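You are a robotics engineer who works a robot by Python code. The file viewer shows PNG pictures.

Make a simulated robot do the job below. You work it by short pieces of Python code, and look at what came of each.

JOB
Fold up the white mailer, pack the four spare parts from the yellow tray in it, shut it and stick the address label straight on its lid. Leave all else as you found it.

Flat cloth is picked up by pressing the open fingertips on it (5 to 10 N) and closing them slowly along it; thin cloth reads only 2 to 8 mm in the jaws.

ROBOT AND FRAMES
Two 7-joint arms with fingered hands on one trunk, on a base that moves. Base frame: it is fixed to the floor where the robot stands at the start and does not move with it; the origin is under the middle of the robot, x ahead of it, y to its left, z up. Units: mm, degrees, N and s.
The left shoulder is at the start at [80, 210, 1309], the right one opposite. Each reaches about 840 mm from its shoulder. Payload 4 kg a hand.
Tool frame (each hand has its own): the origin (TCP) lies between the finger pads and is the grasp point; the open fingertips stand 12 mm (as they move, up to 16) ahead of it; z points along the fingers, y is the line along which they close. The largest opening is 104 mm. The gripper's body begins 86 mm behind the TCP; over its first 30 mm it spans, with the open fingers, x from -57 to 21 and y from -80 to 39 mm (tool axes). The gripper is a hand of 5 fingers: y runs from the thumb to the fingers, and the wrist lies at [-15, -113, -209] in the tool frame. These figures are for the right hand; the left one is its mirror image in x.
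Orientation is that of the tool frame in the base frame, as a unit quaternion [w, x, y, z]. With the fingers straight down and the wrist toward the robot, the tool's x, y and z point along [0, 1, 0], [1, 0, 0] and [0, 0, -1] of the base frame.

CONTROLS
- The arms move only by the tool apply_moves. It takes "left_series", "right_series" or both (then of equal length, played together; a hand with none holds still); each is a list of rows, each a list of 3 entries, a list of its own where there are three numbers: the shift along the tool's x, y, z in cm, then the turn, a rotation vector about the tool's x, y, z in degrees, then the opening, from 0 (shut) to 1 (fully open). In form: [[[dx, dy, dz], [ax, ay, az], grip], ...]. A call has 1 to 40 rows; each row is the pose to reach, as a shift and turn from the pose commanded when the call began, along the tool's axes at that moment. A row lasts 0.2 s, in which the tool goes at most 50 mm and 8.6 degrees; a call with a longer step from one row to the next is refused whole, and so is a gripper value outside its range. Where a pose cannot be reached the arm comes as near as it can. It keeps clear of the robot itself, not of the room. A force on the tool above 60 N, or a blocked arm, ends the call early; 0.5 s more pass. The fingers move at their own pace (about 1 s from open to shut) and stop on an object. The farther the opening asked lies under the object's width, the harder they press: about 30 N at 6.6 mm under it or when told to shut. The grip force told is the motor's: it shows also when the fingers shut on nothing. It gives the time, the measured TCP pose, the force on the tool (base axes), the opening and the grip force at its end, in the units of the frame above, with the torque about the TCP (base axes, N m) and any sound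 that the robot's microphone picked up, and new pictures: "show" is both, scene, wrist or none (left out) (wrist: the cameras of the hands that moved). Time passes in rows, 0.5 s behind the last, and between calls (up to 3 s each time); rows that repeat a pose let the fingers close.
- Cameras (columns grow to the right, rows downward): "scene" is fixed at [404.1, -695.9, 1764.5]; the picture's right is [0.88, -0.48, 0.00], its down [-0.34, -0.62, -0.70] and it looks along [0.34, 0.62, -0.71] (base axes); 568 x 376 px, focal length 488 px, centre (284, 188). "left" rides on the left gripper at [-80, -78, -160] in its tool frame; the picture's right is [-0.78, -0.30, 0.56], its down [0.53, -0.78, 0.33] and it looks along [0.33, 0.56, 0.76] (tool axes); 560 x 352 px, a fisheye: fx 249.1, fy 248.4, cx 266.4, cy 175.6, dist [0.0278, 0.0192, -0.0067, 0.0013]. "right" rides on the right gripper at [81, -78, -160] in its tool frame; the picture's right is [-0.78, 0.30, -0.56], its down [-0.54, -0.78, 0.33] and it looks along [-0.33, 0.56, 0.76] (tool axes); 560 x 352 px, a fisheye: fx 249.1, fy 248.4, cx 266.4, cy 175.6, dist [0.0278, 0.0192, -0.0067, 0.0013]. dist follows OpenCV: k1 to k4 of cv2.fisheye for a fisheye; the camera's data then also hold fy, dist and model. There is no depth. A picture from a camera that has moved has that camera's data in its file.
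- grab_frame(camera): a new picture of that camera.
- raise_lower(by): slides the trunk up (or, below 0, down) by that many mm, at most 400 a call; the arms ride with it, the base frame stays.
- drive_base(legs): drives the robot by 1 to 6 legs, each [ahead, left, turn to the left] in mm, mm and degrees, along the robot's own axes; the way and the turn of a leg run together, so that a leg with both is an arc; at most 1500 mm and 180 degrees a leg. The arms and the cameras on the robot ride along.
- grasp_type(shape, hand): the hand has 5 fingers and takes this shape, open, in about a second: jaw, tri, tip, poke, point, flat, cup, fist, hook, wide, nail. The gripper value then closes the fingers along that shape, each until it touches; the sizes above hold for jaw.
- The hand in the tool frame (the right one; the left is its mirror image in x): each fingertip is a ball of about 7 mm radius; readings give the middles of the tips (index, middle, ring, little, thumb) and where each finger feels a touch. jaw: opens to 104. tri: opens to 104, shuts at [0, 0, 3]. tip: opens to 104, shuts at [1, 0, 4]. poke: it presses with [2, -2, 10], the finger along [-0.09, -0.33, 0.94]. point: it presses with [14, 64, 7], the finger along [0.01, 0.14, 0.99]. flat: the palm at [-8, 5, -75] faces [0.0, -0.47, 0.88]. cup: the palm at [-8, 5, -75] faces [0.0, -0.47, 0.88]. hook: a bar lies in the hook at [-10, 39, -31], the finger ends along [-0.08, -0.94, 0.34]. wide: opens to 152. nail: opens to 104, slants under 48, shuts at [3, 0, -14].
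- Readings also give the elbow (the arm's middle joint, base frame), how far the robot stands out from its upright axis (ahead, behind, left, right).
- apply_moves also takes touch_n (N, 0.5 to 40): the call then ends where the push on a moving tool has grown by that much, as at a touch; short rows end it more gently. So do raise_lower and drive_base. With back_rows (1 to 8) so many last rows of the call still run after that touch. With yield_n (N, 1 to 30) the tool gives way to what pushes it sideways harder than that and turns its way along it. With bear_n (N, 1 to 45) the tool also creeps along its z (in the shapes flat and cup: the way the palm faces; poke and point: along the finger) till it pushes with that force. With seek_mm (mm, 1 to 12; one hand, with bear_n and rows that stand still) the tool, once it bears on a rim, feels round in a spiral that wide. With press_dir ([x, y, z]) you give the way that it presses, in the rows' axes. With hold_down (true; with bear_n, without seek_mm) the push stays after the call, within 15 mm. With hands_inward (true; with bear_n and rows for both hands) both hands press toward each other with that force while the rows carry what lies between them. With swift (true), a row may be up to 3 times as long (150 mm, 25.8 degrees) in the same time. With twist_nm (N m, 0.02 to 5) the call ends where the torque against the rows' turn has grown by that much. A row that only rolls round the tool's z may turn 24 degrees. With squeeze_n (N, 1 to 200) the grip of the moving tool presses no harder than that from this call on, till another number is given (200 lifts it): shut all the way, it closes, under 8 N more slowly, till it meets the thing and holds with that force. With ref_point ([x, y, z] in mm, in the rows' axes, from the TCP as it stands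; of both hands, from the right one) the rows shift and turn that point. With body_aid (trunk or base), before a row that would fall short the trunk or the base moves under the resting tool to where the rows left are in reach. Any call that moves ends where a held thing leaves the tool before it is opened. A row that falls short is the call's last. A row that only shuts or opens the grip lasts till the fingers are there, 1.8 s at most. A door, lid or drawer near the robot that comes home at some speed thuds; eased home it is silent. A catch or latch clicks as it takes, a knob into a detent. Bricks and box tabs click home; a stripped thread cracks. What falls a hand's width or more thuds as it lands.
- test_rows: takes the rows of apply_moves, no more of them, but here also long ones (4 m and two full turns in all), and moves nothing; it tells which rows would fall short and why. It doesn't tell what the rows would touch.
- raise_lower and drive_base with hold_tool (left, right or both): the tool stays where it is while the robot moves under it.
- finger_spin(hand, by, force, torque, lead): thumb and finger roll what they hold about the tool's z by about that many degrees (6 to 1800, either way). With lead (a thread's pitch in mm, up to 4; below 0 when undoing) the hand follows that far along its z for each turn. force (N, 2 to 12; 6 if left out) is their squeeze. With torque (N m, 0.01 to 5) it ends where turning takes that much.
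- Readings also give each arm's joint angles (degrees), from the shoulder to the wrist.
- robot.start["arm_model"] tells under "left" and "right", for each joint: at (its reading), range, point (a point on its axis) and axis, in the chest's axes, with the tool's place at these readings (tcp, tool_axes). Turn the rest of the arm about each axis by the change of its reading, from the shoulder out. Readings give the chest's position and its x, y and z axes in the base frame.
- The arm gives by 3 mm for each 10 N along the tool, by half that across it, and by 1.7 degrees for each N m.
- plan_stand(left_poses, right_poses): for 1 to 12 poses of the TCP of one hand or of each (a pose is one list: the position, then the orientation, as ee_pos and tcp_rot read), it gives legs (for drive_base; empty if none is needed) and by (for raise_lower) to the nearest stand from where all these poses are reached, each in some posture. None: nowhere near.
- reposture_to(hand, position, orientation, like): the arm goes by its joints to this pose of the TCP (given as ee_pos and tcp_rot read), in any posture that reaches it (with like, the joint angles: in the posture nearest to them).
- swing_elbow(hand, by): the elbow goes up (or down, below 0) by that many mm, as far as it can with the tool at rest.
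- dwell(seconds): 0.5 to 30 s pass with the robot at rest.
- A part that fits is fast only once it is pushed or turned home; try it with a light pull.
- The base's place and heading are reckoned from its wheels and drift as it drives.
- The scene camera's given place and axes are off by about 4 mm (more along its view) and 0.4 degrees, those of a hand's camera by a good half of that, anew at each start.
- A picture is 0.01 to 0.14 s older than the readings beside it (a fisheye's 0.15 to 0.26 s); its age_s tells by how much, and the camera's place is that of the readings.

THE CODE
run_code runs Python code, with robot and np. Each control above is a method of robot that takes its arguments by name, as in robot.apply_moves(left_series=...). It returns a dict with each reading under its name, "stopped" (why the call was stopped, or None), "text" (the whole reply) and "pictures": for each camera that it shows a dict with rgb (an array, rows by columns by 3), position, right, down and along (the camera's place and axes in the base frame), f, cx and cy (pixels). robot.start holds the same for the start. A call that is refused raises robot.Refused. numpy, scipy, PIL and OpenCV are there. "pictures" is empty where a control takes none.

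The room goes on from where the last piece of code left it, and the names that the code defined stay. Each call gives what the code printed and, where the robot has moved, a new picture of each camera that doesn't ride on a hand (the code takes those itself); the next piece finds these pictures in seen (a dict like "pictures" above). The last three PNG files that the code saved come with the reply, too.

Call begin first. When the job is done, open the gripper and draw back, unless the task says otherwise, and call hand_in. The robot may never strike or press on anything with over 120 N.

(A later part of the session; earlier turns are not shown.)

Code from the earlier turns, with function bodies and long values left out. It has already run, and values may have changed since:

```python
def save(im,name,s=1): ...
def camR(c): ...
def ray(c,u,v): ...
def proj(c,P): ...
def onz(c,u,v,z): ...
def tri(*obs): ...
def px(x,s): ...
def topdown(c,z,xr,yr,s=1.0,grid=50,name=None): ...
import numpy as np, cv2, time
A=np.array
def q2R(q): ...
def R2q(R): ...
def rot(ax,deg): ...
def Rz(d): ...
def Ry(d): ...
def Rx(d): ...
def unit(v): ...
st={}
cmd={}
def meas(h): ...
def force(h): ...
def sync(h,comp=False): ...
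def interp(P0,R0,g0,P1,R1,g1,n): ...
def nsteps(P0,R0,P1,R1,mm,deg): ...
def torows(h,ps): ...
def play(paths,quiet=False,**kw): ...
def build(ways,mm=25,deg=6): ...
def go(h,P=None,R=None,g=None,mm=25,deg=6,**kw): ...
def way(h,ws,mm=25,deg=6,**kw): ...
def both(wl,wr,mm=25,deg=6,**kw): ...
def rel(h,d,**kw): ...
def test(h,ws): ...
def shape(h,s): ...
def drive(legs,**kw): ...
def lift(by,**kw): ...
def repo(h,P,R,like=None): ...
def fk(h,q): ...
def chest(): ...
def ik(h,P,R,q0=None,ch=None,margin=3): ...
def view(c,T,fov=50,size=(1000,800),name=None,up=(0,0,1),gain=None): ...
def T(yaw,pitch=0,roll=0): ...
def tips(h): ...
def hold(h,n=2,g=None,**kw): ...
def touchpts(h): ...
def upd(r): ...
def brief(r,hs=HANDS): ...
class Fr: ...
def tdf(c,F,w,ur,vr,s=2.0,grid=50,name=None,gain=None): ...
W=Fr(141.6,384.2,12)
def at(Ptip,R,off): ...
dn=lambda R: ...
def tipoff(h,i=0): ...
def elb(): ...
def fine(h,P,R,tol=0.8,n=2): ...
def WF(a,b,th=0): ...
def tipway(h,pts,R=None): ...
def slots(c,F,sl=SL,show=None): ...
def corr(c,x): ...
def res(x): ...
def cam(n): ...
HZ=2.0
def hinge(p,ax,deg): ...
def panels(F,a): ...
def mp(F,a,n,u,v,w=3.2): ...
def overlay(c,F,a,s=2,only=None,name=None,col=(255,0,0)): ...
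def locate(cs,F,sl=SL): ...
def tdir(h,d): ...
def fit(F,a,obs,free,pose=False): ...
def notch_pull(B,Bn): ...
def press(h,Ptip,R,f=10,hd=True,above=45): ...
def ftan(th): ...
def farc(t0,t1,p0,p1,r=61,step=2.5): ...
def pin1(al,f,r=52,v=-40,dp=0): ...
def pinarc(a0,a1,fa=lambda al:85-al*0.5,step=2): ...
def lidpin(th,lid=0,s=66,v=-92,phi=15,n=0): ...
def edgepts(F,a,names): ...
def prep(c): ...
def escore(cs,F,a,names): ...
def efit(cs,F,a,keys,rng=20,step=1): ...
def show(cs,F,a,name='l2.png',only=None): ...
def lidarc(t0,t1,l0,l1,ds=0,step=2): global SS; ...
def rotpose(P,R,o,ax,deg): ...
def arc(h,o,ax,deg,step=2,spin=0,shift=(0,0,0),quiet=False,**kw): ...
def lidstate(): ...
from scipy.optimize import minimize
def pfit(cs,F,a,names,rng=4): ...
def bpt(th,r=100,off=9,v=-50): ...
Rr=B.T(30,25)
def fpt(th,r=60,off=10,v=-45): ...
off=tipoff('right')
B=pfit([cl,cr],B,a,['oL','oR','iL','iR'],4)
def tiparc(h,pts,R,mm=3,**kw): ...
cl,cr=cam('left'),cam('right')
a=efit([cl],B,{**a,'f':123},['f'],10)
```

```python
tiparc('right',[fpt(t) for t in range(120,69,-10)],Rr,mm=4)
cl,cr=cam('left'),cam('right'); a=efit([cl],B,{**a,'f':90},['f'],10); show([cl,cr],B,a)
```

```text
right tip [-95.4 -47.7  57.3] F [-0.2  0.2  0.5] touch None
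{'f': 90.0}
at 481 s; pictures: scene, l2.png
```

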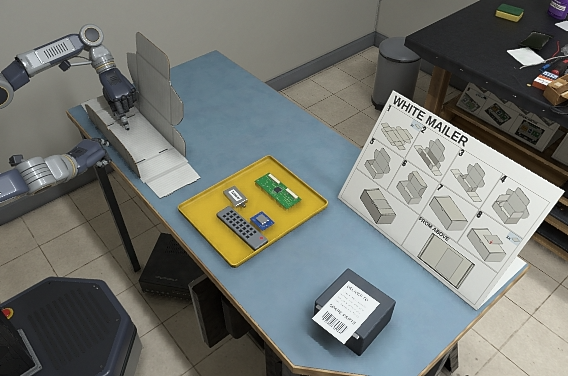

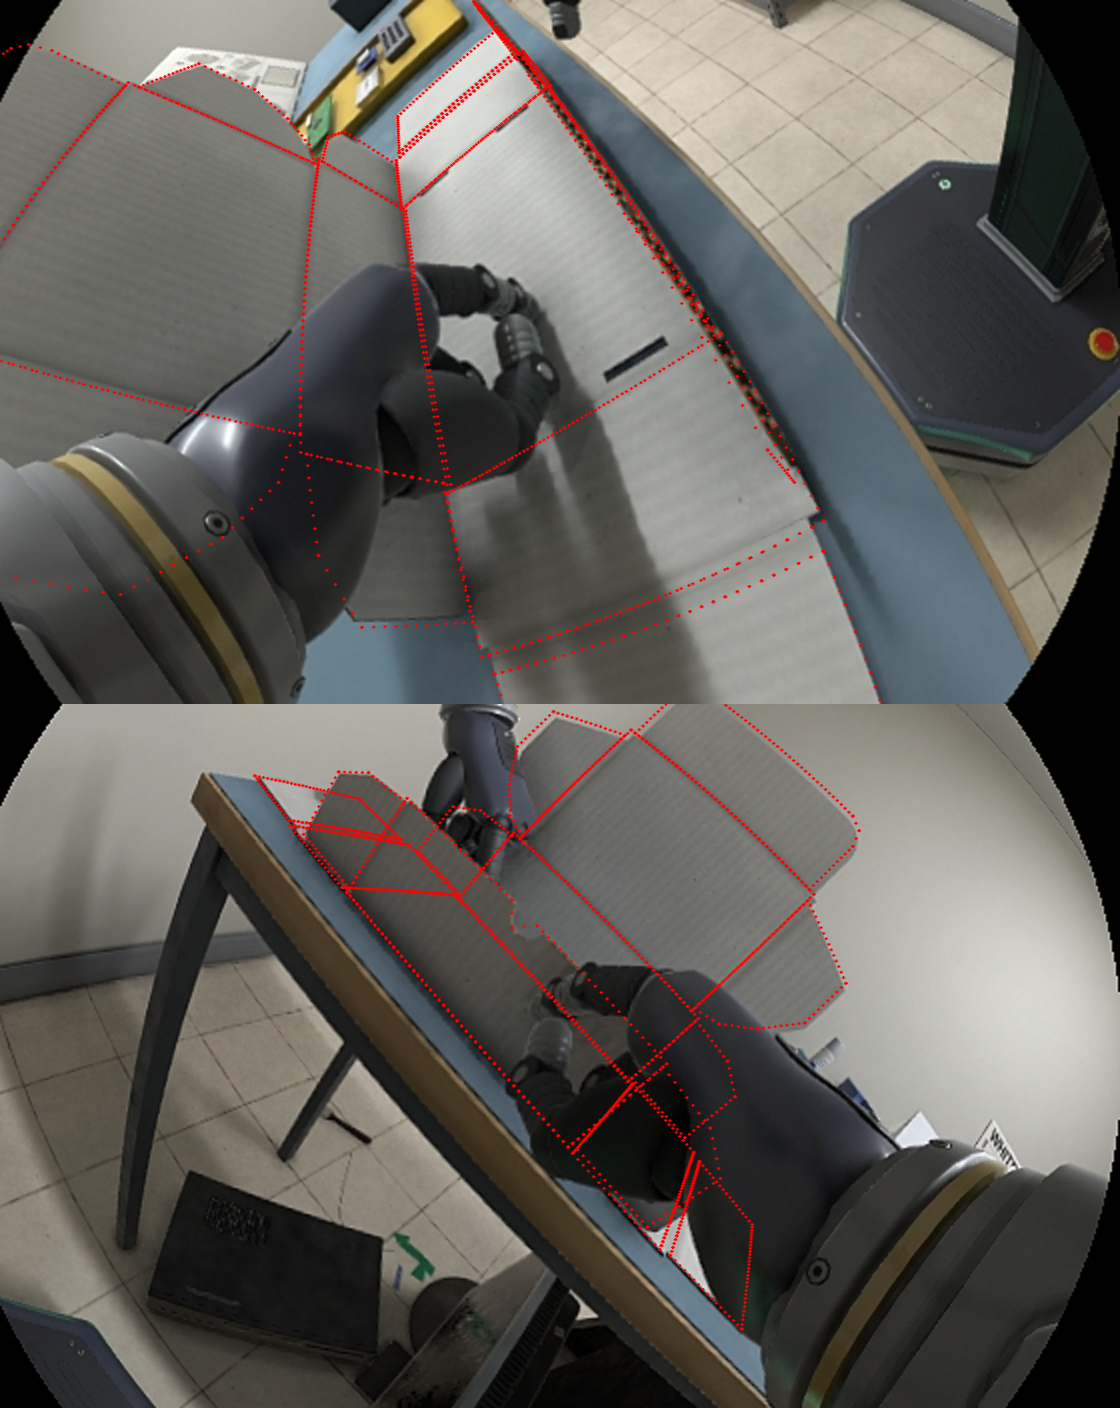

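```python
def handcaps(h,tp=None,shp=None):
    tp=A(st[h+'_fingertips'] if tp is None else tp,float).copy(); shp=shp or st[h+'_shape']
    if h=='left': tp[:,0]*=-1
    C=[]
    for x in (4,-16,-38): C.append(('palm',A([x,-55,-135.]),A([x,18,-88.]),17))
    C.append(('wrist',A([-15,-113,-209.]),A([-15,-66,-147.]),44))
    C.append(('cam',A([81,-82,-166.]),A([88,-92,-182.]),22)); C.append(('cam',A([20,-100,-190.]),A([85,-90,-180.]),11))
    for i,x in enumerate((8,-10,-28,-45)):
        m=A([x,27,-80.]) if i<3 else A([x,20,-86.]); t=tp[i]; d=np.hypot(*(t-m)[1:]); Ls=A([44,27,19.])*(1 if i<3 else .88); best=None
        for q in np.radians(np.arange(0,115,2)):
            an=A([0,-q,-1.7*q]); pts=np.cumsum(np.stack([Ls*np.sin(an),Ls*np.cos(an)],1),0); e=abs(np.linalg.norm(pts[-1])-d)
            if best is None or e<best[0]: best=(e,pts)
        pts=best[1]; z=(pts[:,1]+1j*pts[:,0]); z=z*((t-m)[2]+1j*(t-m)[1])/z[-1]
        J=[m]+[A([m[0]+(t[0]-m[0])*k,m[1]+w.imag,m[2]+w.real]) for w,k in zip(z,(.5,.8,1))]
        for k,rr in enumerate((9.5,8.5,7.5)): C.append(('f%d%d'%(i,k),J[k],J[k+1],rr))
    t=tp[4]; b=A([6,-38,-108.])
    if shp in('point',): J=[b,A([20,-10,-62.]),A([24,12,-35.]),t]
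    elif shp=='poke': J=[b,A([14,-40,-58.]),A([16,-20,-35.]),t]
    elif shp=='nail' and t[2]<-8: J=[b,A([2,t[1]-24,-52.]),A([1,t[1]-22,-19.]),t]
    elif shp in('flat','hook','cup'): J=[b,b+(t-b)*.5,b+(t-b)*.8,t]
    else: k=np.clip((t[1]+60)/52,0,1); J=[b,A([2,-50+14*k,-54.]),A([0,-60+36*k,-22+5*k]),t]
    for k,rr in enumerate((16,10.5,8.5)): C.append(('t%d'%k,J[k],J[k+1],rr))
    pts=[];rs=[];ns=[]
    for n,p0,p1,rr in C:
        k=max(2,int(np.linalg.norm(p1-p0)/7)+1)
        for s_ in np.linspace(0,1,k): pts.append(p0+s_*(p1-p0)); rs.append(rr); ns.append(n)
    pts=A(pts)
    if h=='left': pts[:,0]*=-1
    return pts,A(rs),ns
from matplotlib.path import Path as MPath
def polydist(q,poly):
    p0=poly; p1=np.roll(poly,-1,0); d=p1-p0
    t=np.clip(((q[:,None,:2]-p0)*d).sum(-1)/(d*d).sum(-1),0,1); e=np.linalg.norm(q[:,None,:2]-(p0+t[...,None]*d),axis=-1).min(1)
    e[MPath(poly).contains_points(q[:,:2])]=0
    return np.hypot(e,q[:,2]-1.6)-1.6
def clear(h,P,R,F,a,lim=4,hc=None):
    pts,rs,ns=hc or handcaps(h); X=P+pts@R.T; out={}
    for n,(M,poly) in panels(F,a).items():
        q=(X-M[:3,3])@M[:3,:3]; d=polydist(q,poly[:,:2])-rs
        for i in np.where(d<lim)[0]:
            k=n+':'+ns[i]; out[k]=min(out.get(k,99),round(float(d[i])))
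    d=X[:,2]-850-rs
    for i in np.where(d<lim)[0]: out['table:'+ns[i]]=min(out.get('table:'+ns[i],99),round(float(d[i])))
    return out
def handdist(Pl,Rl,Pr,Rr,hl=None,hr=None):
    pl,rl,nl=hl or handcaps('left'); pr,rr,nr=hr or handcaps('right')
    D=np.linalg.norm((Pl+pl@Rl.T)[:,None]-(Pr+pr@Rr.T)[None],axis=-1)-rl[:,None]-rr[None]; i,j=np.unravel_index(D.argmin(),D.shape); return round(float(D[i,j])),nl[i],nr[j]
def drawhand(im,c,h,s=2):
    P,R=meas(h); pts,rs,ns=handcaps(h); X=P+pts@R.T
    for x,r_ in zip(X,rs):
        d=np.linalg.norm(x-c['position'])
        if d>r_*1.5:
            q=(proj(c,x)+.5)*s-.5; cv2.circle(im,(int(q[0]),int(q[1])),int(c['f']*np.arcsin(r_/d)*s),(0,255,0),1,cv2.LINE_AA)
    return im
a.update(f=88,b=85,lid=-5,tuck=0)
def earpt(k,e,a,rho=48,hgt=42,off=9.5):
    sg=1 if k[-1]=='L' else -1; u=(66.5+hgt) if k[1]=='b' else -(66.5+hgt)
    return mp(B,{**a,k:e},k,u,sg*(104.5+rho),1.6-off)
def earplan(h,k,y0,y1,pitch=20,emax=128):
    es=list(np.linspace(-12,emax,15)); Rs=[B.T(y0+(y1-y0)*np.clip(e/emax,0,1),pitch) for e in es]; return es,[earpt(k,e,a) for e in es],Rs
hc=handcaps('right'); off=tipoff('right')
for k,y0,y1 in [('ebR',70,55),('efR',35,55)]:
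    es,pts,Rs=earplan('right',k,y0,y1)
    for e,p_,R in list(zip(es,pts,Rs))[::2]:
        P=at(p_,R,off); print(k,e,B.inv(p_).round(),clear('right',P,R,B,{**a,k:max(e,0),**({'ebR':90} if k=='efR' else {})},hc=hc),round(ik('right',P,R)[1],1),handdist(*meas('left'),P,R))
save(np.vstack([drawhand(overlay(cl,B,a,only=['x']),cl,'right'),drawhand(overlay(cr,B,a,only=['x']),cr,'right')]),'l2.png')
```

```text
Traceback (most recent call last):
  File "code56", line 31, in <module>
    from matplotlib.path import Path as MPath
ModuleNotFoundError: No module named 'matplotlib'
at 481 s; pictures: none, as the robot has not moved
```

```python
def inpoly(q,poly):
    p0=poly; p1=np.roll(poly,-1,0); x=q[:,0:1]; y=q[:,1:2]
    c=((p0[:,1]>y)!=(p1[:,1]>y))&(x<(p1[:,0]-p0[:,0])*(y-p0[:,1])/(p1[:,1]-p0[:,1]+1e-12)+p0[:,0]); return c.sum(1)%2==1
def polydist(q,poly):
    p0=poly; p1=np.roll(poly,-1,0); d=p1-p0
    t=np.clip(((q[:,None,:2]-p0)*d).sum(-1)/(d*d).sum(-1),0,1); e=np.linalg.norm(q[:,None,:2]-(p0+t[...,None]*d),axis=-1).min(1)
    e[inpoly(q,poly)]=0
    return np.hypot(e,q[:,2]-1.6)-1.6
def clear(h,P,R,F,a,lim=4,hc=None):
    pts,rs,ns=hc or handcaps(h); X=P+pts@R.T; out={}
    for n,(M,poly) in panels(F,a).items():
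        q=(X-M[:3,3])@M[:3,:3]; d=polydist(q,poly[:,:2])-rs
        for i in np.where(d<lim)[0]:
            k=n+':'+ns[i]; out[k]=min(out.get(k,99),round(float(d[i])))
    d=X[:,2]-850-rs
    for i in np.where(d<lim)[0]: out['table:'+ns[i]]=min(out.get('table:'+ns[i],99),round(float(d[i])))
    return out
def handdist(Pl,Rl,Pr,Rr,hl=None,hr=None):
    pl,rl,nl=hl or handcaps('left'); pr,rr,nr=hr or handcaps('right')
    D=np.linalg.norm((Pl+pl@Rl.T)[:,None]-(Pr+pr@Rr.T)[None],axis=-1)-rl[:,None]-rr[None]; i,j=np.unravel_index(D.argmin(),D.shape); return round(float(D[i,j])),nl[i],nr[j]
def drawhand(im,c,h,s=2):
    P,R=meas(h); pts,rs,ns=handcaps(h); X=P+pts@R.T
    for x,r_ in zip(X,rs):
        d=np.linalg.norm(x-c['position'])
        if d>r_*1.5:
            q=(proj(c,x)+.5)*s-.5; cv2.circle(im,(int(q[0]),int(q[1])),int(c['f']*np.arcsin(r_/d)*s),(0,255,0),1,cv2.LINE_AA)
    return im
a.update(f=88,b=85,lid=-5,tuck=0)
def earpt(k,e,a,rho=48,hgt=42,off=9.5):
    sg=1 if k[-1]=='L' else -1; u=(66.5+hgt) if k[1]=='b' else -(66.5+hgt)
    return mp(B,{**a,k:e},k,u,sg*(104.5+rho),1.6-off)
def earplan(h,k,y0,y1,pitch=20,emax=128):
    es=list(np.linspace(-12,emax,15)); Rs=[B.T(y0+(y1-y0)*np.clip(e/emax,0,1),pitch) for e in es]; return es,[earpt(k,e,a) for e in es],Rs
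hc=handcaps('right'); off=tipoff('right')
for k,y0,y1 in [('ebR',70,55),('efR',35,55)]:
    es,pts,Rs=earplan('right',k,y0,y1)
    for e,p_,R in list(zip(es,pts,Rs))[::2]:
        P=at(p_,R,off); print(k,e,B.inv(p_).round(),clear('right',P,R,B,{**a,k:max(e,0),**({'ebR':90} if k=='efR' else {})},hc=hc),round(ik('right',P,R)[1],1),handdist(*meas('left'),P,R))
save(np.vstack([drawhand(overlay(cr,B,a,only=['x']),cr,'left'),drawhand(overlay(cr,B,a,only=['x']),cr,'right')]),'l2.png')
```

```text
ebR -12.0 [  90. -149.   42.] {} 0.0 (205, 'f02', 'f02')
ebR 8.0 [  73. -153.   44.] {'ebR:f01': -3, 'ebR:f02': -2} 0.0 (203, 'f02', 'f02')
ebR 28.0 [  56. -152.   45.] {'ebR:f01': 0, 'ebR:f02': 0} 0.0 (196, 'f02', 'f02')
ebR 48.0 [  41. -144.   46.] {'ebR:f01': 3, 'ebR:f02': 0} 0.0 (185, 'f02', 'f02')
ebR 68.0 [  30. -132.   47.] {'ebR:f02': 0} 0.0 (172, 'f01', 'f02')
ebR 88.0 [  23. -116.   48.] {'ebR:f02': 0} 0.0 (155, 'f01', 'f02')
ebR 108.0 [ 22. -99.  48.] {'ebR:f02': 0} 0.0 (139, 'f01', 'f02')
ebR 128.0 [ 26. -83.  48.] {'ebR:f02': 0} 0.0 (123, 'f01', 'f02')
efR -12.0 [ -88. -149.   43.] {} 0.0 (203, 'f02', 'f02')
efR 8.0 [ -71. -153.   44.] {'efR:f02': 0} 0.0 (201, 'f02', 'f02')
efR 28.0 [ -54. -152.   44.] {'efR:f02': 0} 0.0 (194, 'f02', 'f02')
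efR 48.0 [ -39. -144.   45.] {'efR:f02': 0} 0.0 (184, 'f02', 'f02')
efR 68.0 [ -27. -132.   45.] {'efR:f02': 0} 0.0 (170, 'f02', 'f02')
efR 88.0 [ -20. -116.   46.] {'efR:f02': 0} 0.0 (154, 'f02', 'f02')
efR 108.0 [-19. -99.  46.] {'efR:f02': 0} 0.0 (138, 'f01', 'f02')
efR 128.0 [-24. -83.  46.] {'efR:f01': 3, 'efR:f02': 0} 0.0 (122, 'f01', 'f02')
at 481 s; pictures: l2.png
```

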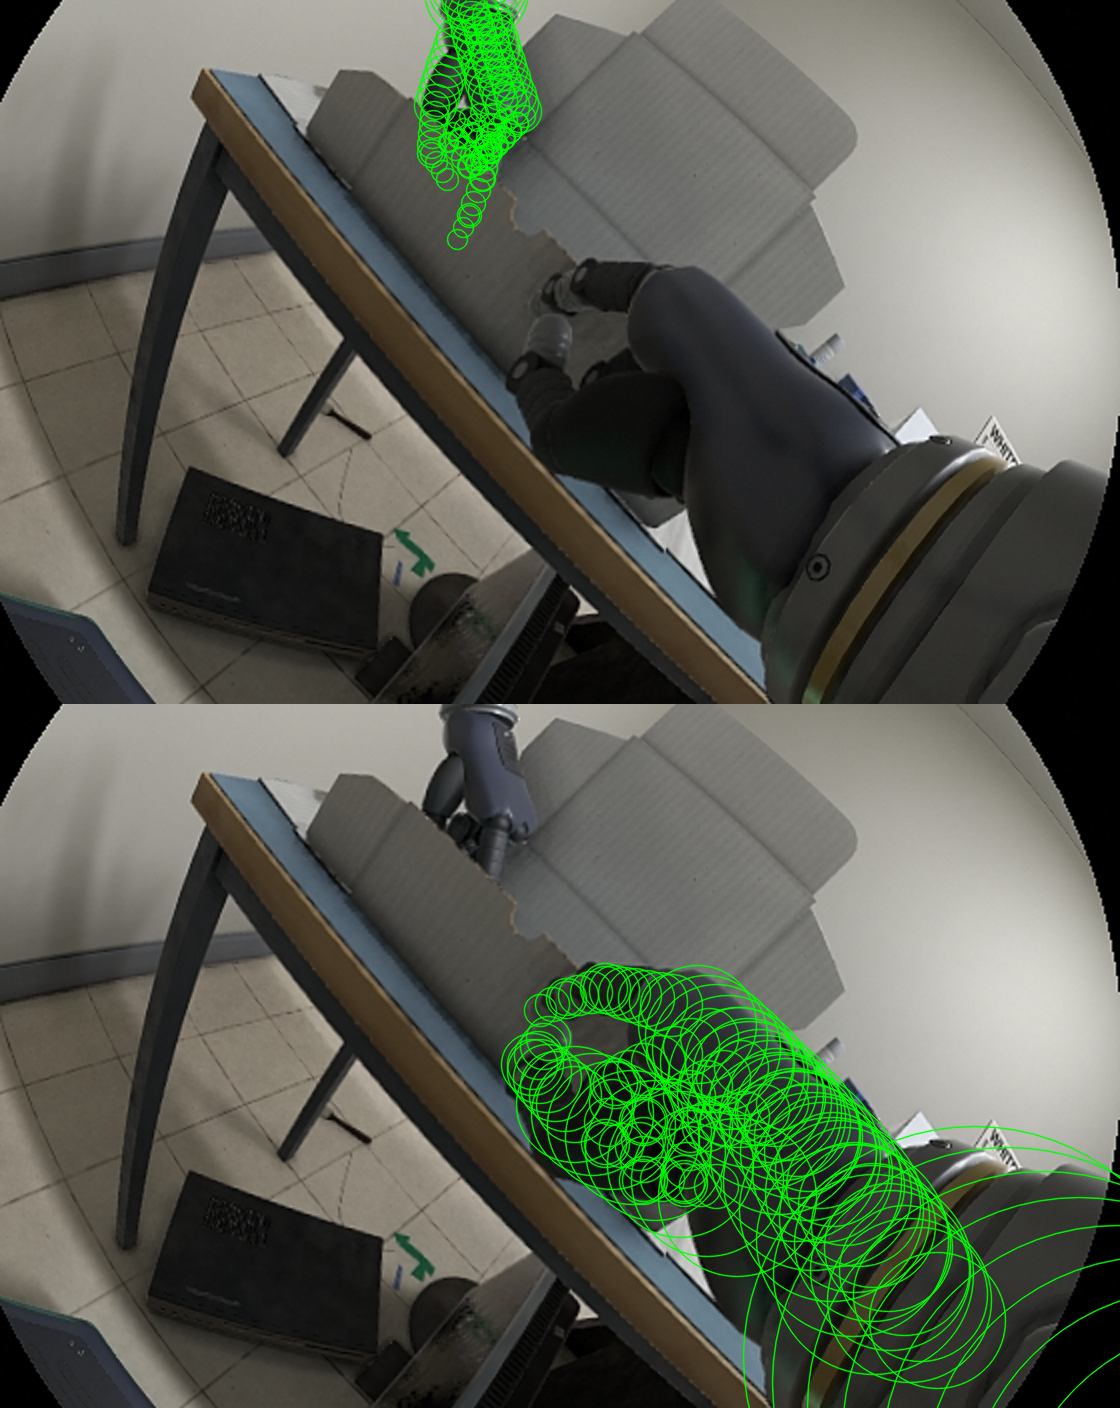

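```python
def tipgo(h,pts,Rs,mm=15,**kw):
    off=tipoff(h); Rs=Rs if isinstance(Rs,list) else [Rs]*len(pts); sync(h)
    return way(h,[(at(p,r,off),r) for p,r in zip(pts,Rs)],mm=mm,quiet=True,**kw)
es,pts,Rs=earplan('right','ebR',72,55)
tipgo('right',[B(-115,-70,100),B(-50,-220,100),B(92,-205,46)],[B.T(35,20),B.T(55,20),Rs[0]])
fine('right',at(B(92,-200,44),Rs[0],tipoff('right')),Rs[0])
tiparc('right',pts[:6],Rs[:6],mm=4); tiparc('right',pts[6:11],Rs[6:11],mm=4); tiparc('right',pts[11:],Rs[11:],mm=4)
cl,cr=cam('left'),cam('right'); a=efit([cl,cr],B,{**a,'ebR':125},['ebR'],20); show([cl,cr],B,a,'l1.png')
tiparc('right',pts[13:6:-1],Rs[13:6:-1],mm=5)
tipgo('right',[B(10,-180,70)],Rs[8])
cl,cr=cam('left'),cam('right'); a=efit([cl,cr],B,{**a,'ebR':90},['ebR','b'],15); show([cl,cr],B,a)
```

```text
right tip [  46.8 -148.6   45.2] F [ 1.2 -0.4 -0. ] touch [[42.9, -145.8, 46.2], None, None, None, None]
right tip [  22.8 -116.8   49.6] F [ 0.2 -0.9  0.1] touch [[22.1, -108.6, 45.7], None, None, None, None]
right tip [ 26.5 -83.5  48.4] F [-0.3 -1.2 -0.2] touch [[33.6, -78.5, 45.3], None, None, None, None]
{'ebR': 127.0}
right tip [  33.6 -139.    45.9] F [-0.  -0.2 -0. ] touch None
{'ebR': 83.0, 'b': 87.0}
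at 507 s; pictures: scene, l1.png, l2.png
```

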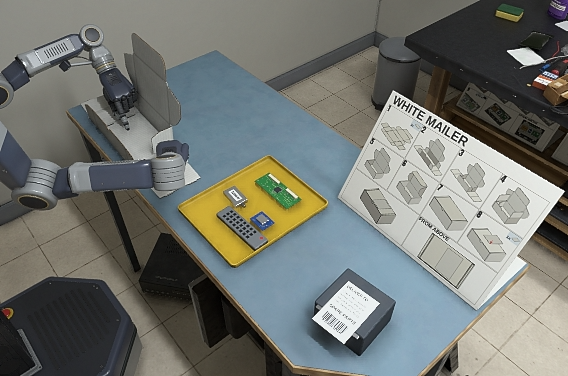

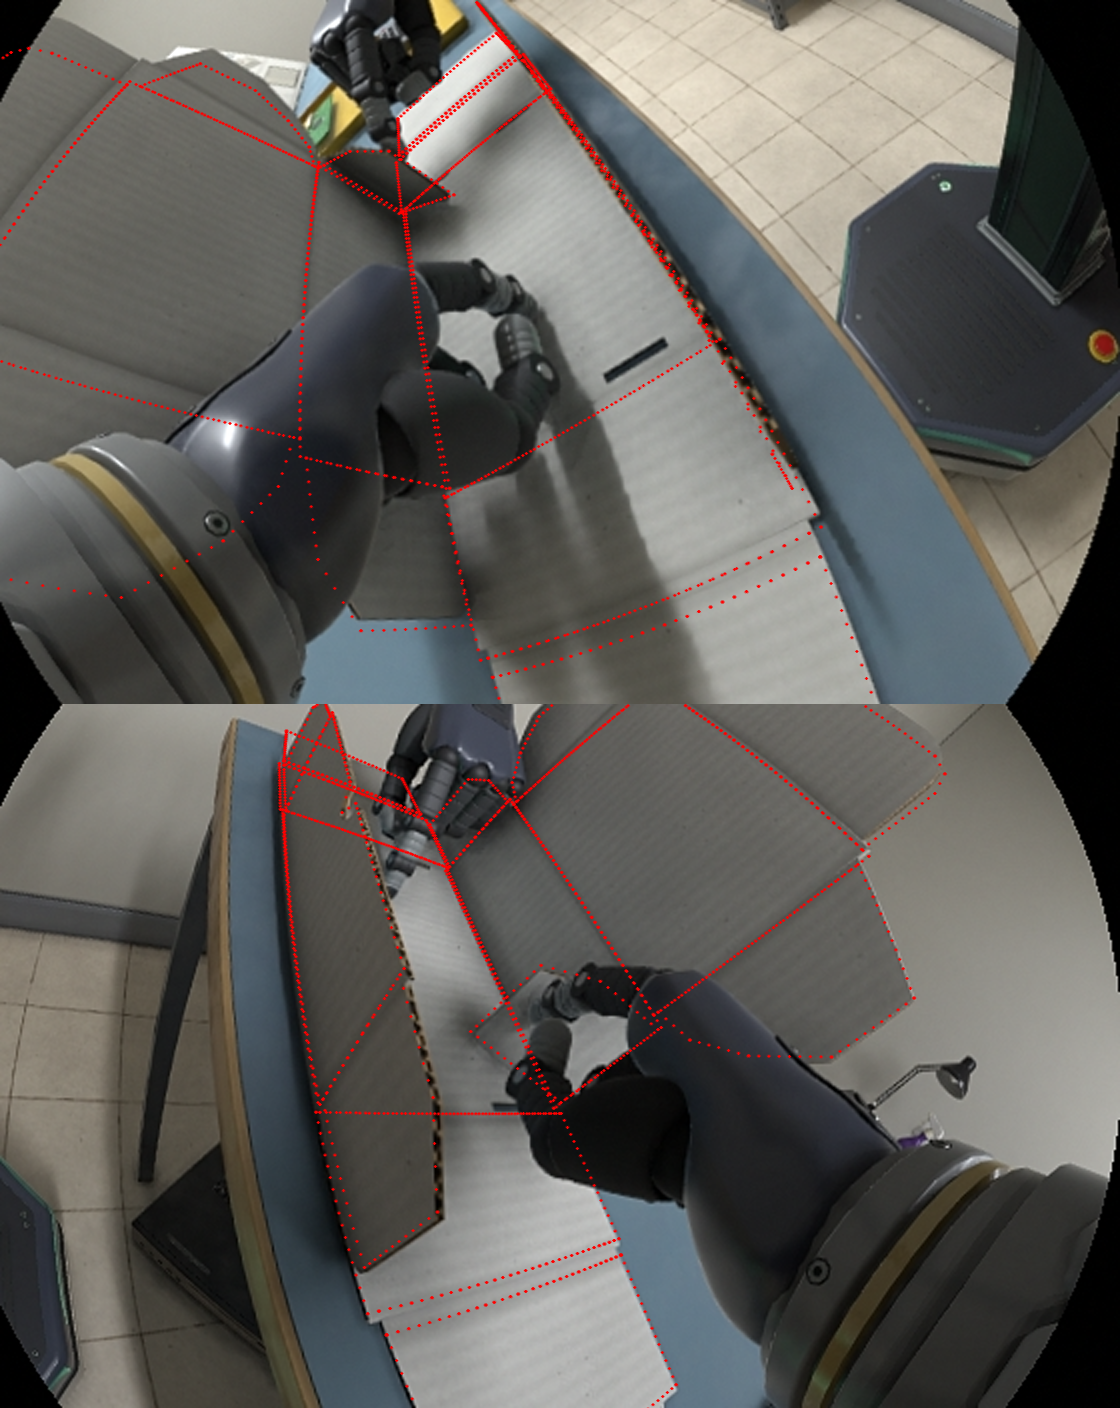

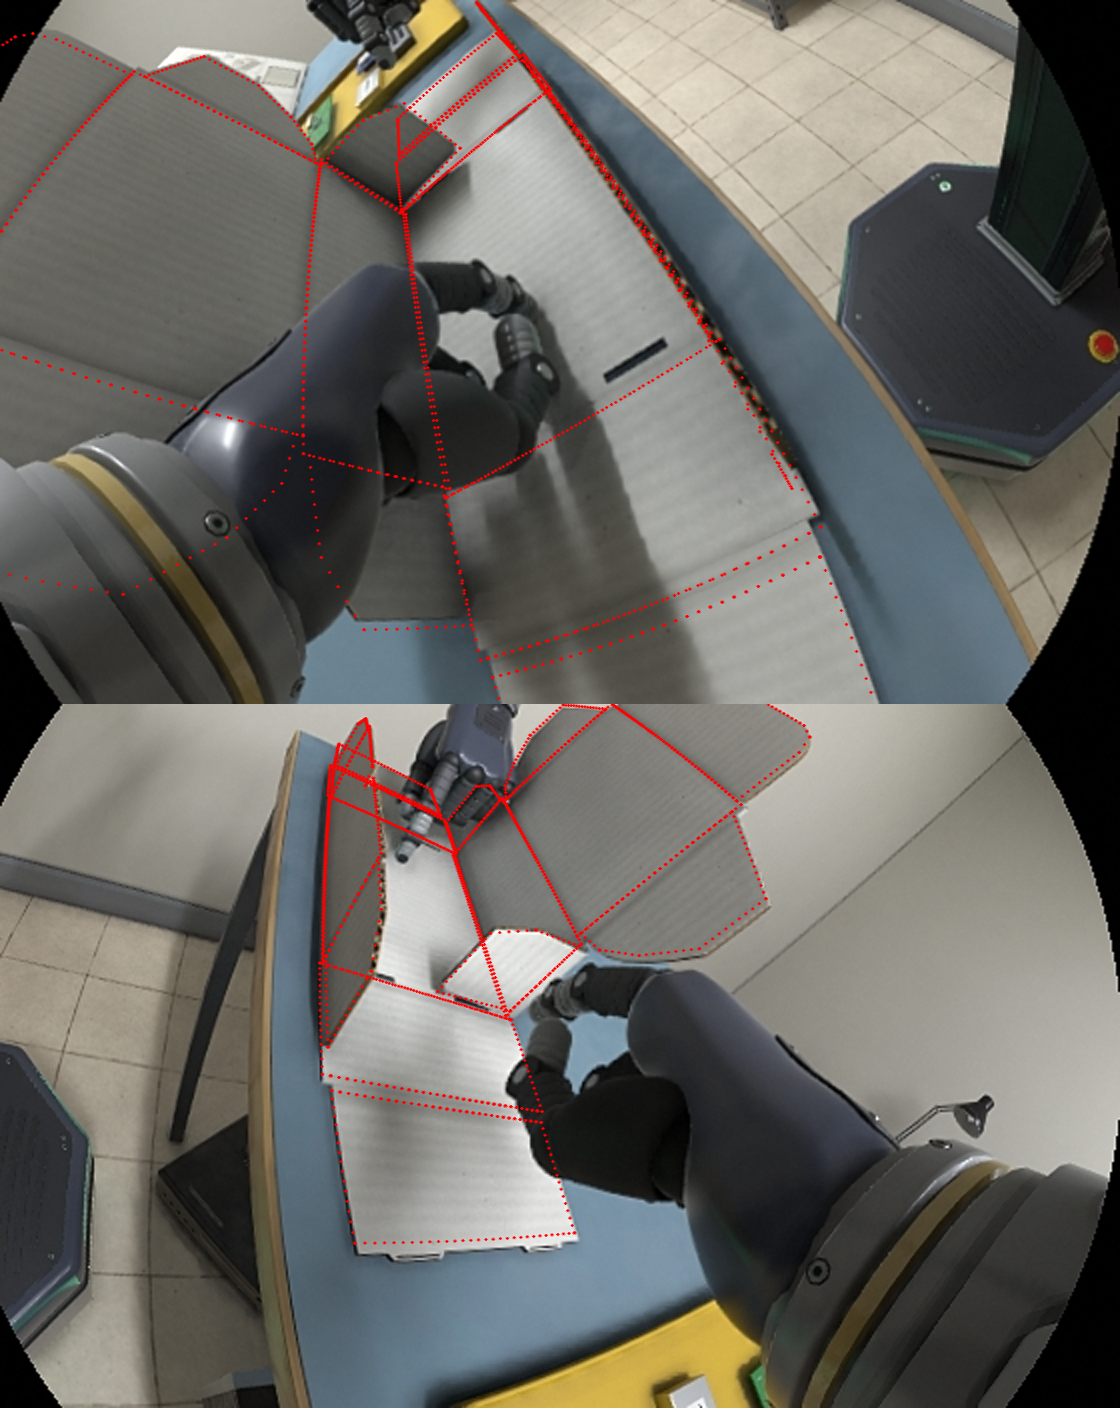

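```python
B=pfit([cl,cr],B,a,['oL','oR','iL','iR'],4); a=efit([cl,cr],B,a,['f','b','ebR'],5)
es,pts,Rs=earplan('right','efR',35,55,emax=132)
tipgo('right',[B(-20,-200,100),B(-105,-165,100),B(-102,-152,46)],[B.T(55,20),Rs[0],Rs[0]])
fine('right',at(B(-98,-150,44),Rs[0],tipoff('right')),Rs[0])
tiparc('right',pts[:8],Rs[:8],mm=4); tiparc('right',pts[8:],Rs[8:],mm=4)
tiparc('right',pts[13:6:-1],Rs[13:6:-1],mm=5)
tipgo('right',[B(-30,-180,90)],B.T(70,10))
cl,cr=cam('left'),cam('right'); a=efit([cl,cr],B,{**a,'efR':90},['f','efR','ebR'],10); show([cl,cr],B,a)
```

```text
pose shift [ 0.3 -5.1  0.2]
{'f': 88.0, 'b': 82.0, 'ebR': 88.0}
right tip [ -36.  -142.    49.2] F [ -8.5 -11.1   4.2] touch [[-26.8, -140.0, 46.2], None, None, None, None]
right tip [-22.5 -75.7  50.9] F [-2.2  0.4  1.7] touch [[-15.8, -69.9, 48.9], None, None, None, None]
right tip [ -35.5 -142.4   42.6] F [-0.  -0.  -0.1] touch None
{'f': 96.0, 'efR': 83.0, 'ebR': 78.0}
at 529 s; pictures: scene, l2.png
```

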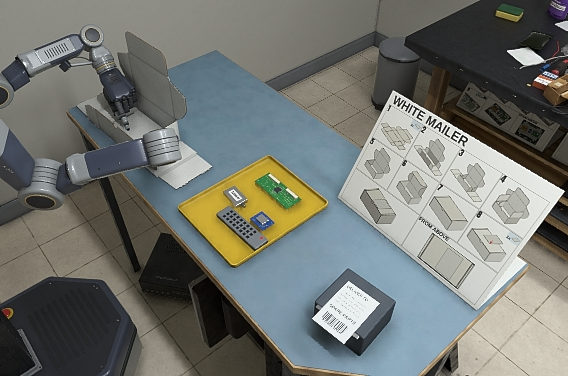

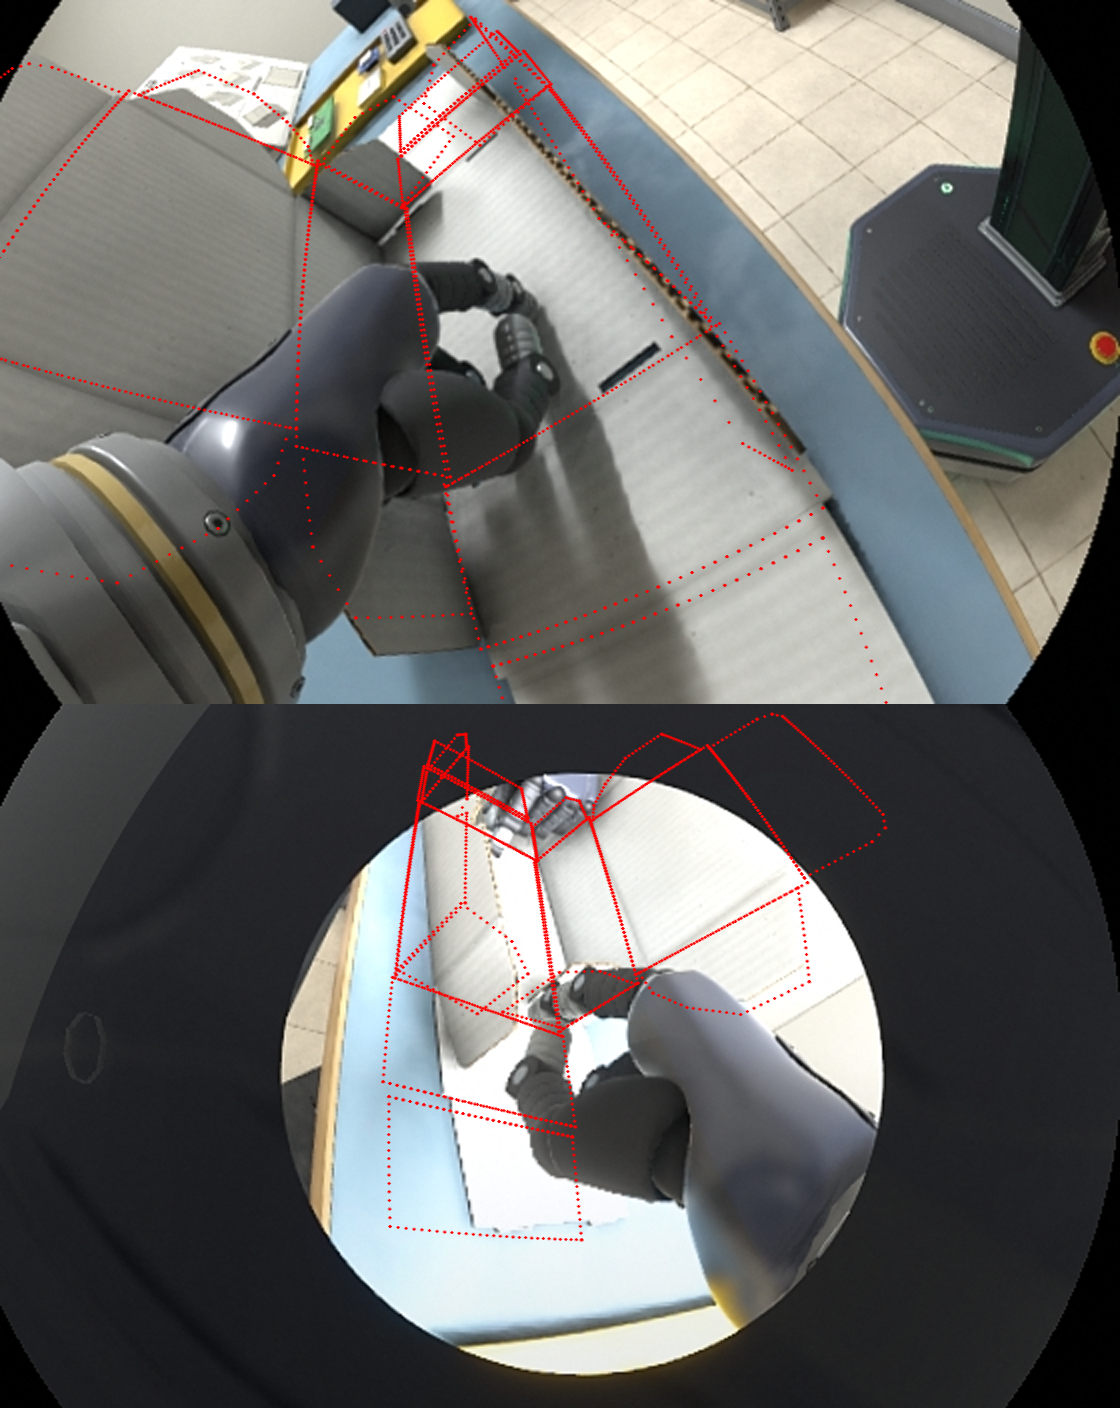

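```python
print(st['right_joint angles'])
tipgo('right',[B(-30,-190,150)],B.T(45,10))
cl,cr=cam('left'),cam('right'); print(st['right_joint angles'])
Bg=Fr(*B(6,4)[:2],B.th+6)
B=pfit([cl,cr],Bg,a,['oL','oR','iL','iR'],8); a=efit([cl,cr],B,{**a,'f':90,'efR':30,'ebR':88},['f','b','lid','efR','ebR'],15); show([cl,cr],B,a); print(B)
```

```text
[-2.4, 22.1, 40.2, 91.2, 35.3, -115.1, -88.3]
[-10.2, 11.3, 45.8, 115.8, 40.1, -107.4, -60.4]
pose shift [11.2 -0.3  1. ]
{'f': 92.0, 'b': 86.0, 'lid': 4.0, 'efR': 31.0, 'ebR': 87.0}
Fr(572.2,485.0,16.7)
at 531 s; pictures: scene, l2.png
```

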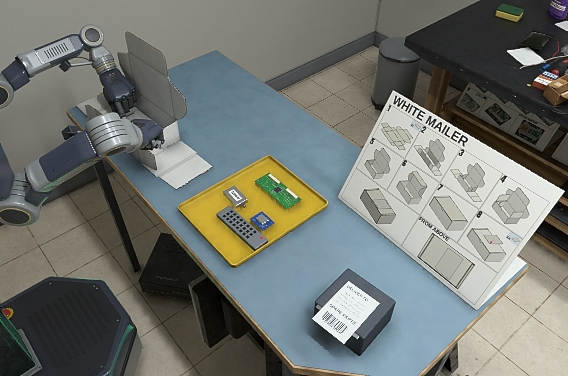

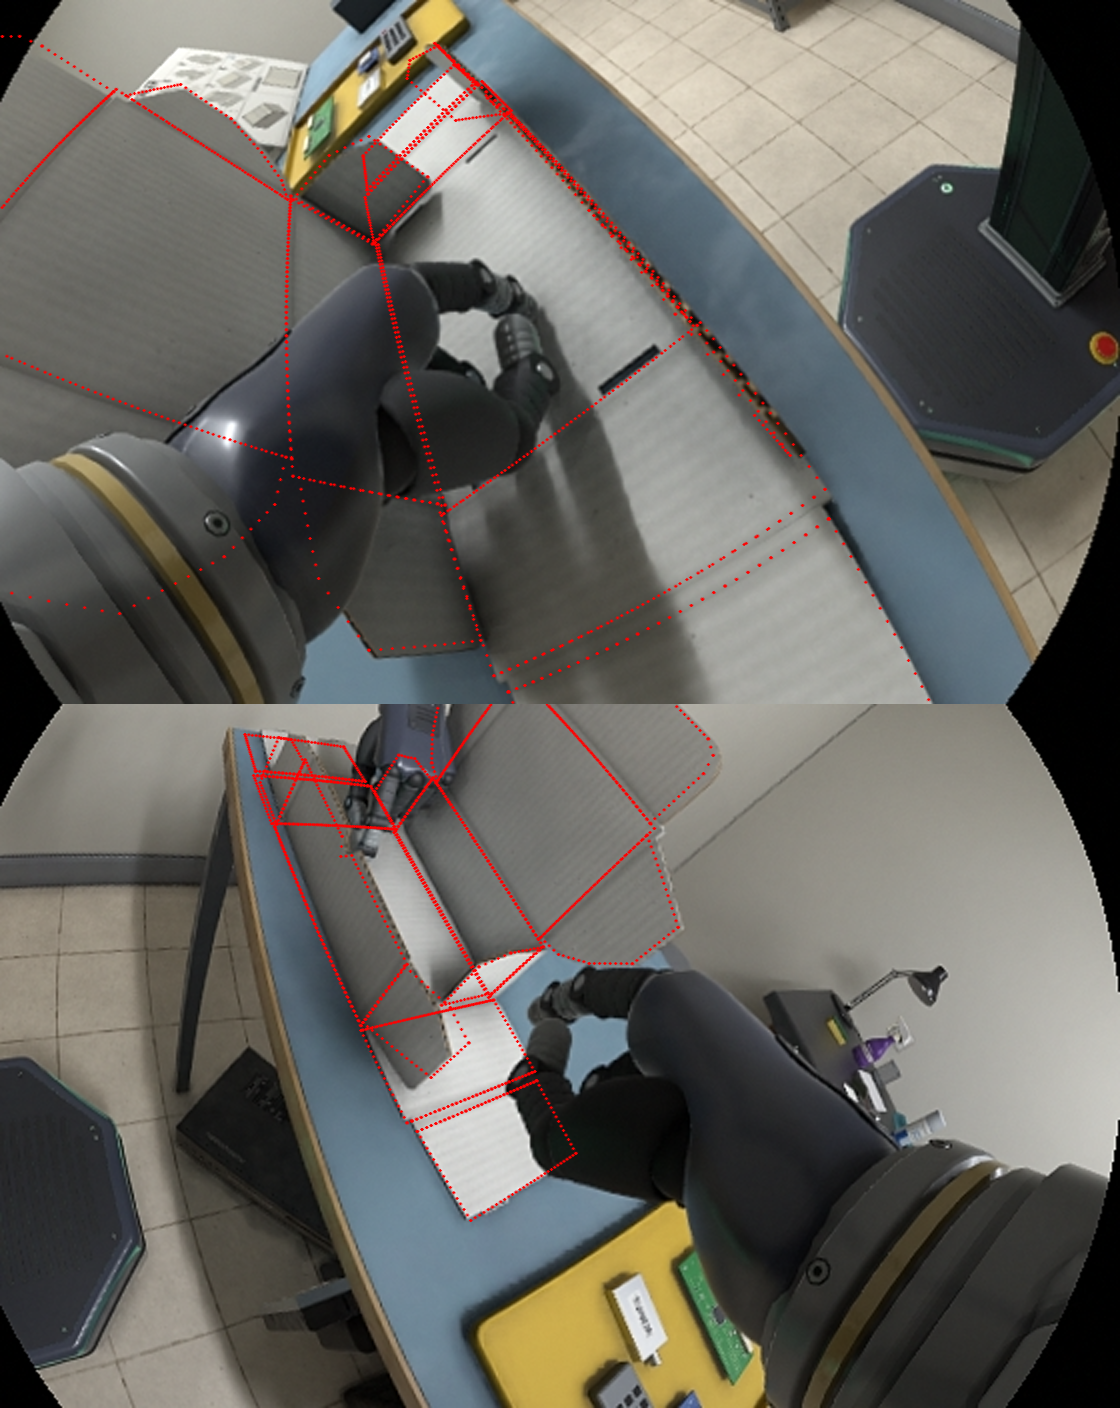

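```python
def postures(h,P,R,seeds=None):
    out=[]
    for q in seeds or [[20,20,-30,90,0,-70,0],[45,30,-60,90,30,-70,0],[70,50,-60,90,50,-70,0],[10,10,0,90,0,-70,0]]:
        s,e,el=ik(h,P,R,q); print(s.round(),round(e,1),'elbow',W.inv(el).round()); out.append(s)
    return out
elb(); postures('right',*meas('right'))
B=locate([cl,cr],B); a=efit([cl,cr],B,{**a,'f':100,'efR':12},['f','efR','f','b','lid'],12); show([cl,cr],B,a)
view(cr,B(-50,-100,30),50,(900,700),'v.png');
```

```text
elbows [array([160., 239., 171.]), array([  71., -189.,  142.])]
[  43.    9.  -12.  115.   47. -101.  -54.] 0.0 elbow [  41. -230.  143.]
[ 74.  12. -48. 115.  52. -96. -50.] 0.0 elbow [  25. -260.  146.]
[ 99.  34. -85. 115.  66. -76. -38.] 0.0 elbow [ -18. -370.  192.]
[  23.    8.    9.  115.   45. -103.  -56.] 0.0 elbow [  50. -216.  143.]
slots 3 shift [-1.4  5.9  0.2] res 2.1
{'f': 93.0, 'efR': 10.0, 'b': 88.0, 'lid': 0.0}
at 531 s; pictures: l2.png, v.png
```

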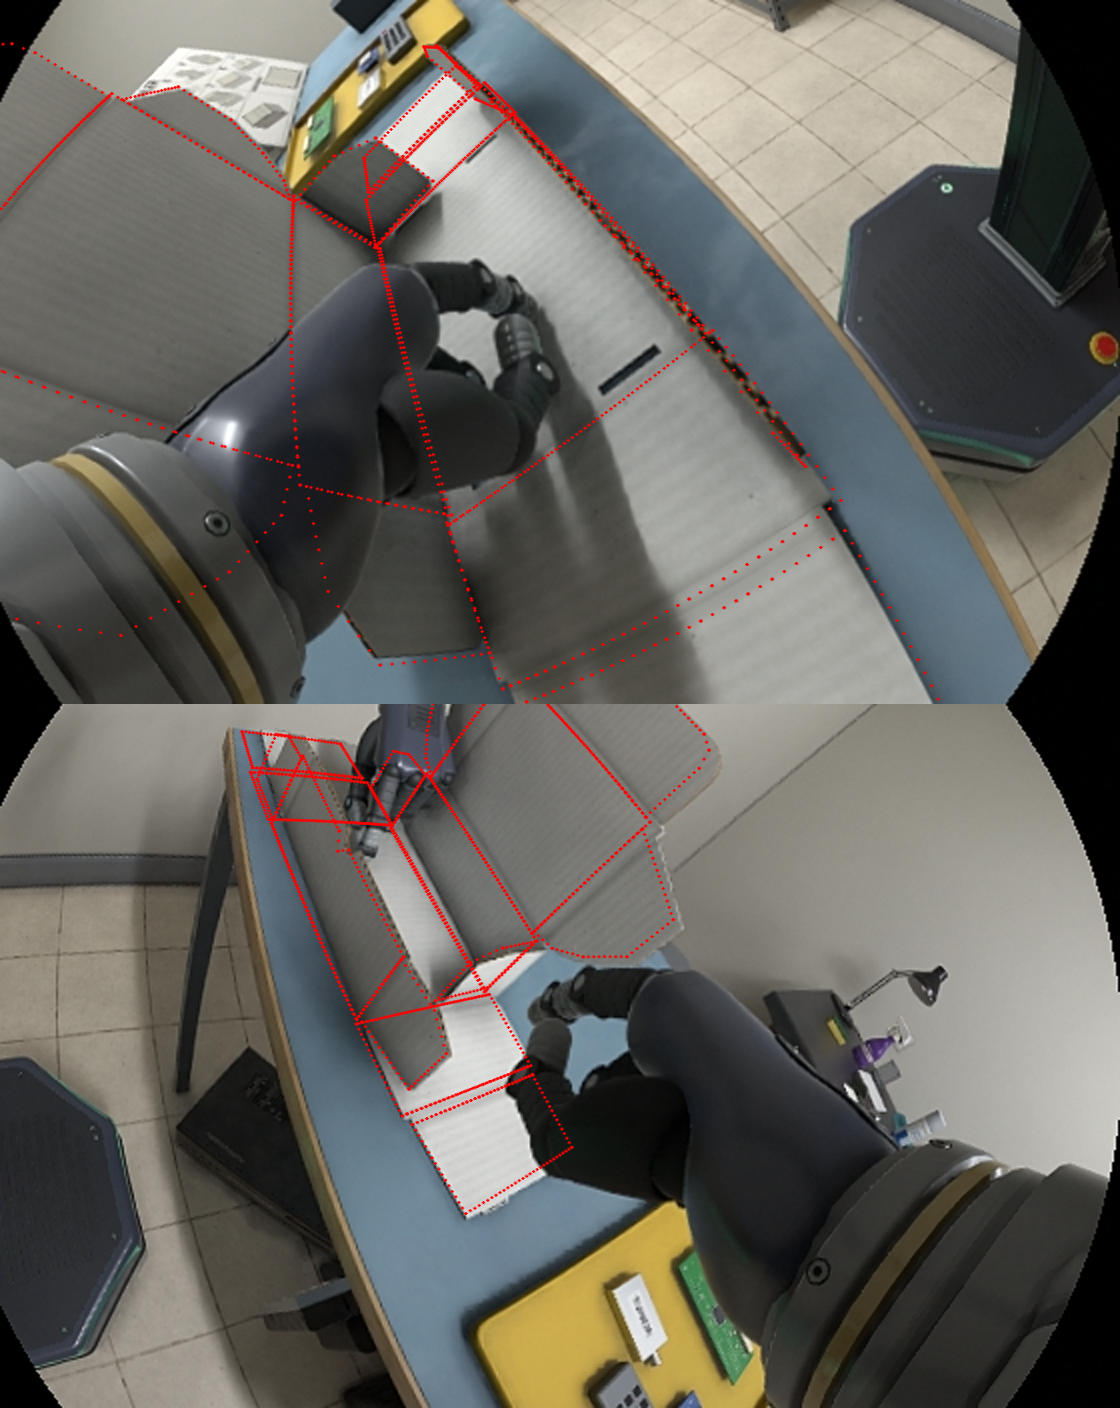

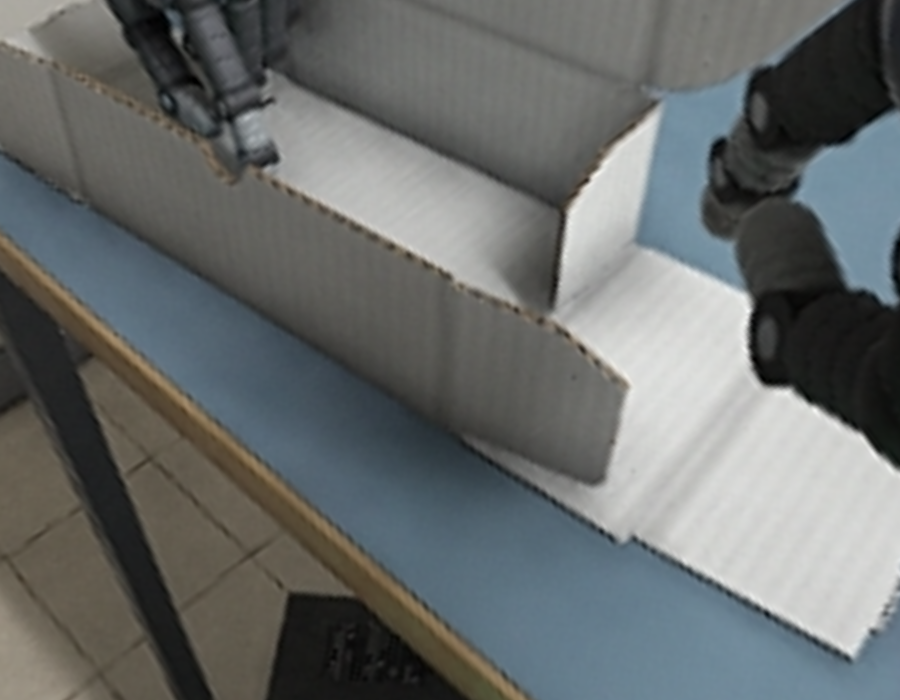

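```python
B=Fr(*B(0.5,-3)[:2],B.th)
repo('right',*meas('right'),like=[85,28,-70,115,60,-85,-42]); print(st['right_joint angles']); elb()
Rr=B.T(45,0)
def fin(th,r=62,off=9.5,v=-62):
    t=np.radians(th); return B(-66.5-r*np.cos(t)+off*np.sin(t),v,HZ+r*np.sin(t)+off*np.cos(t))
for t in (106,90,66): print(clear('right',at(fin(t),Rr,tipoff('right')),Rr,B,{**a,'f':min(t,96)}),handdist(*meas('left'),at(fin(t),Rr,tipoff('right')),Rr))
tipgo('right',[fin(106)+A([0,0,50]),fin(106)],Rr,mm=12)
tiparc('right',[fin(t) for t in (95,85,75,67)],Rr)
tiparc('right',[fin(t) for t in (80,98)],Rr); tipgo('right',[fin(98)+A([0,0,45]),B(-40,-170,130)],Rr)
cl,cr=cam('left'),cam('right'); a=efit([cl,cr],B,{**a,'f':84},['f','efR'],10); show([cl,cr],B,a); print(st['right_joint angles'])
```

```text
t=534.6  | R P[533.4, 228.3, 991.0] F[0.7, 0.7, 1.2] op0.0 gf0.0
    left_still pressing with: 20
[92.2, 19.1, -69.9, 115.9, 58.1, -89.1, -44.9]
elbows [array([160., 240., 171.]), array([   6., -301.,  155.])]
{'f:t2': 3} (101, 'f01', 'f02')
{'f:f01': 3, 'f:f02': 1} (108, 'f01', 'f02')
{'f:f02': 1} (119, 'f01', 'f02')
right tip [-82.  -60.9  62.1] F [ 1.2 -0.2  0.2] touch [[-87.4, -60.4, 60.4], None, None, None, None]
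right tip [-47.6 -60.5  60.3] F [ 0.3 -0.1 -0. ] touch None
{'f': 81.0, 'efR': 9.0}
[69.2, 34.1, -64.9, 106.5, 57.8, -88.0, -34.8]
at 549 s; pictures: scene, l2.png
```

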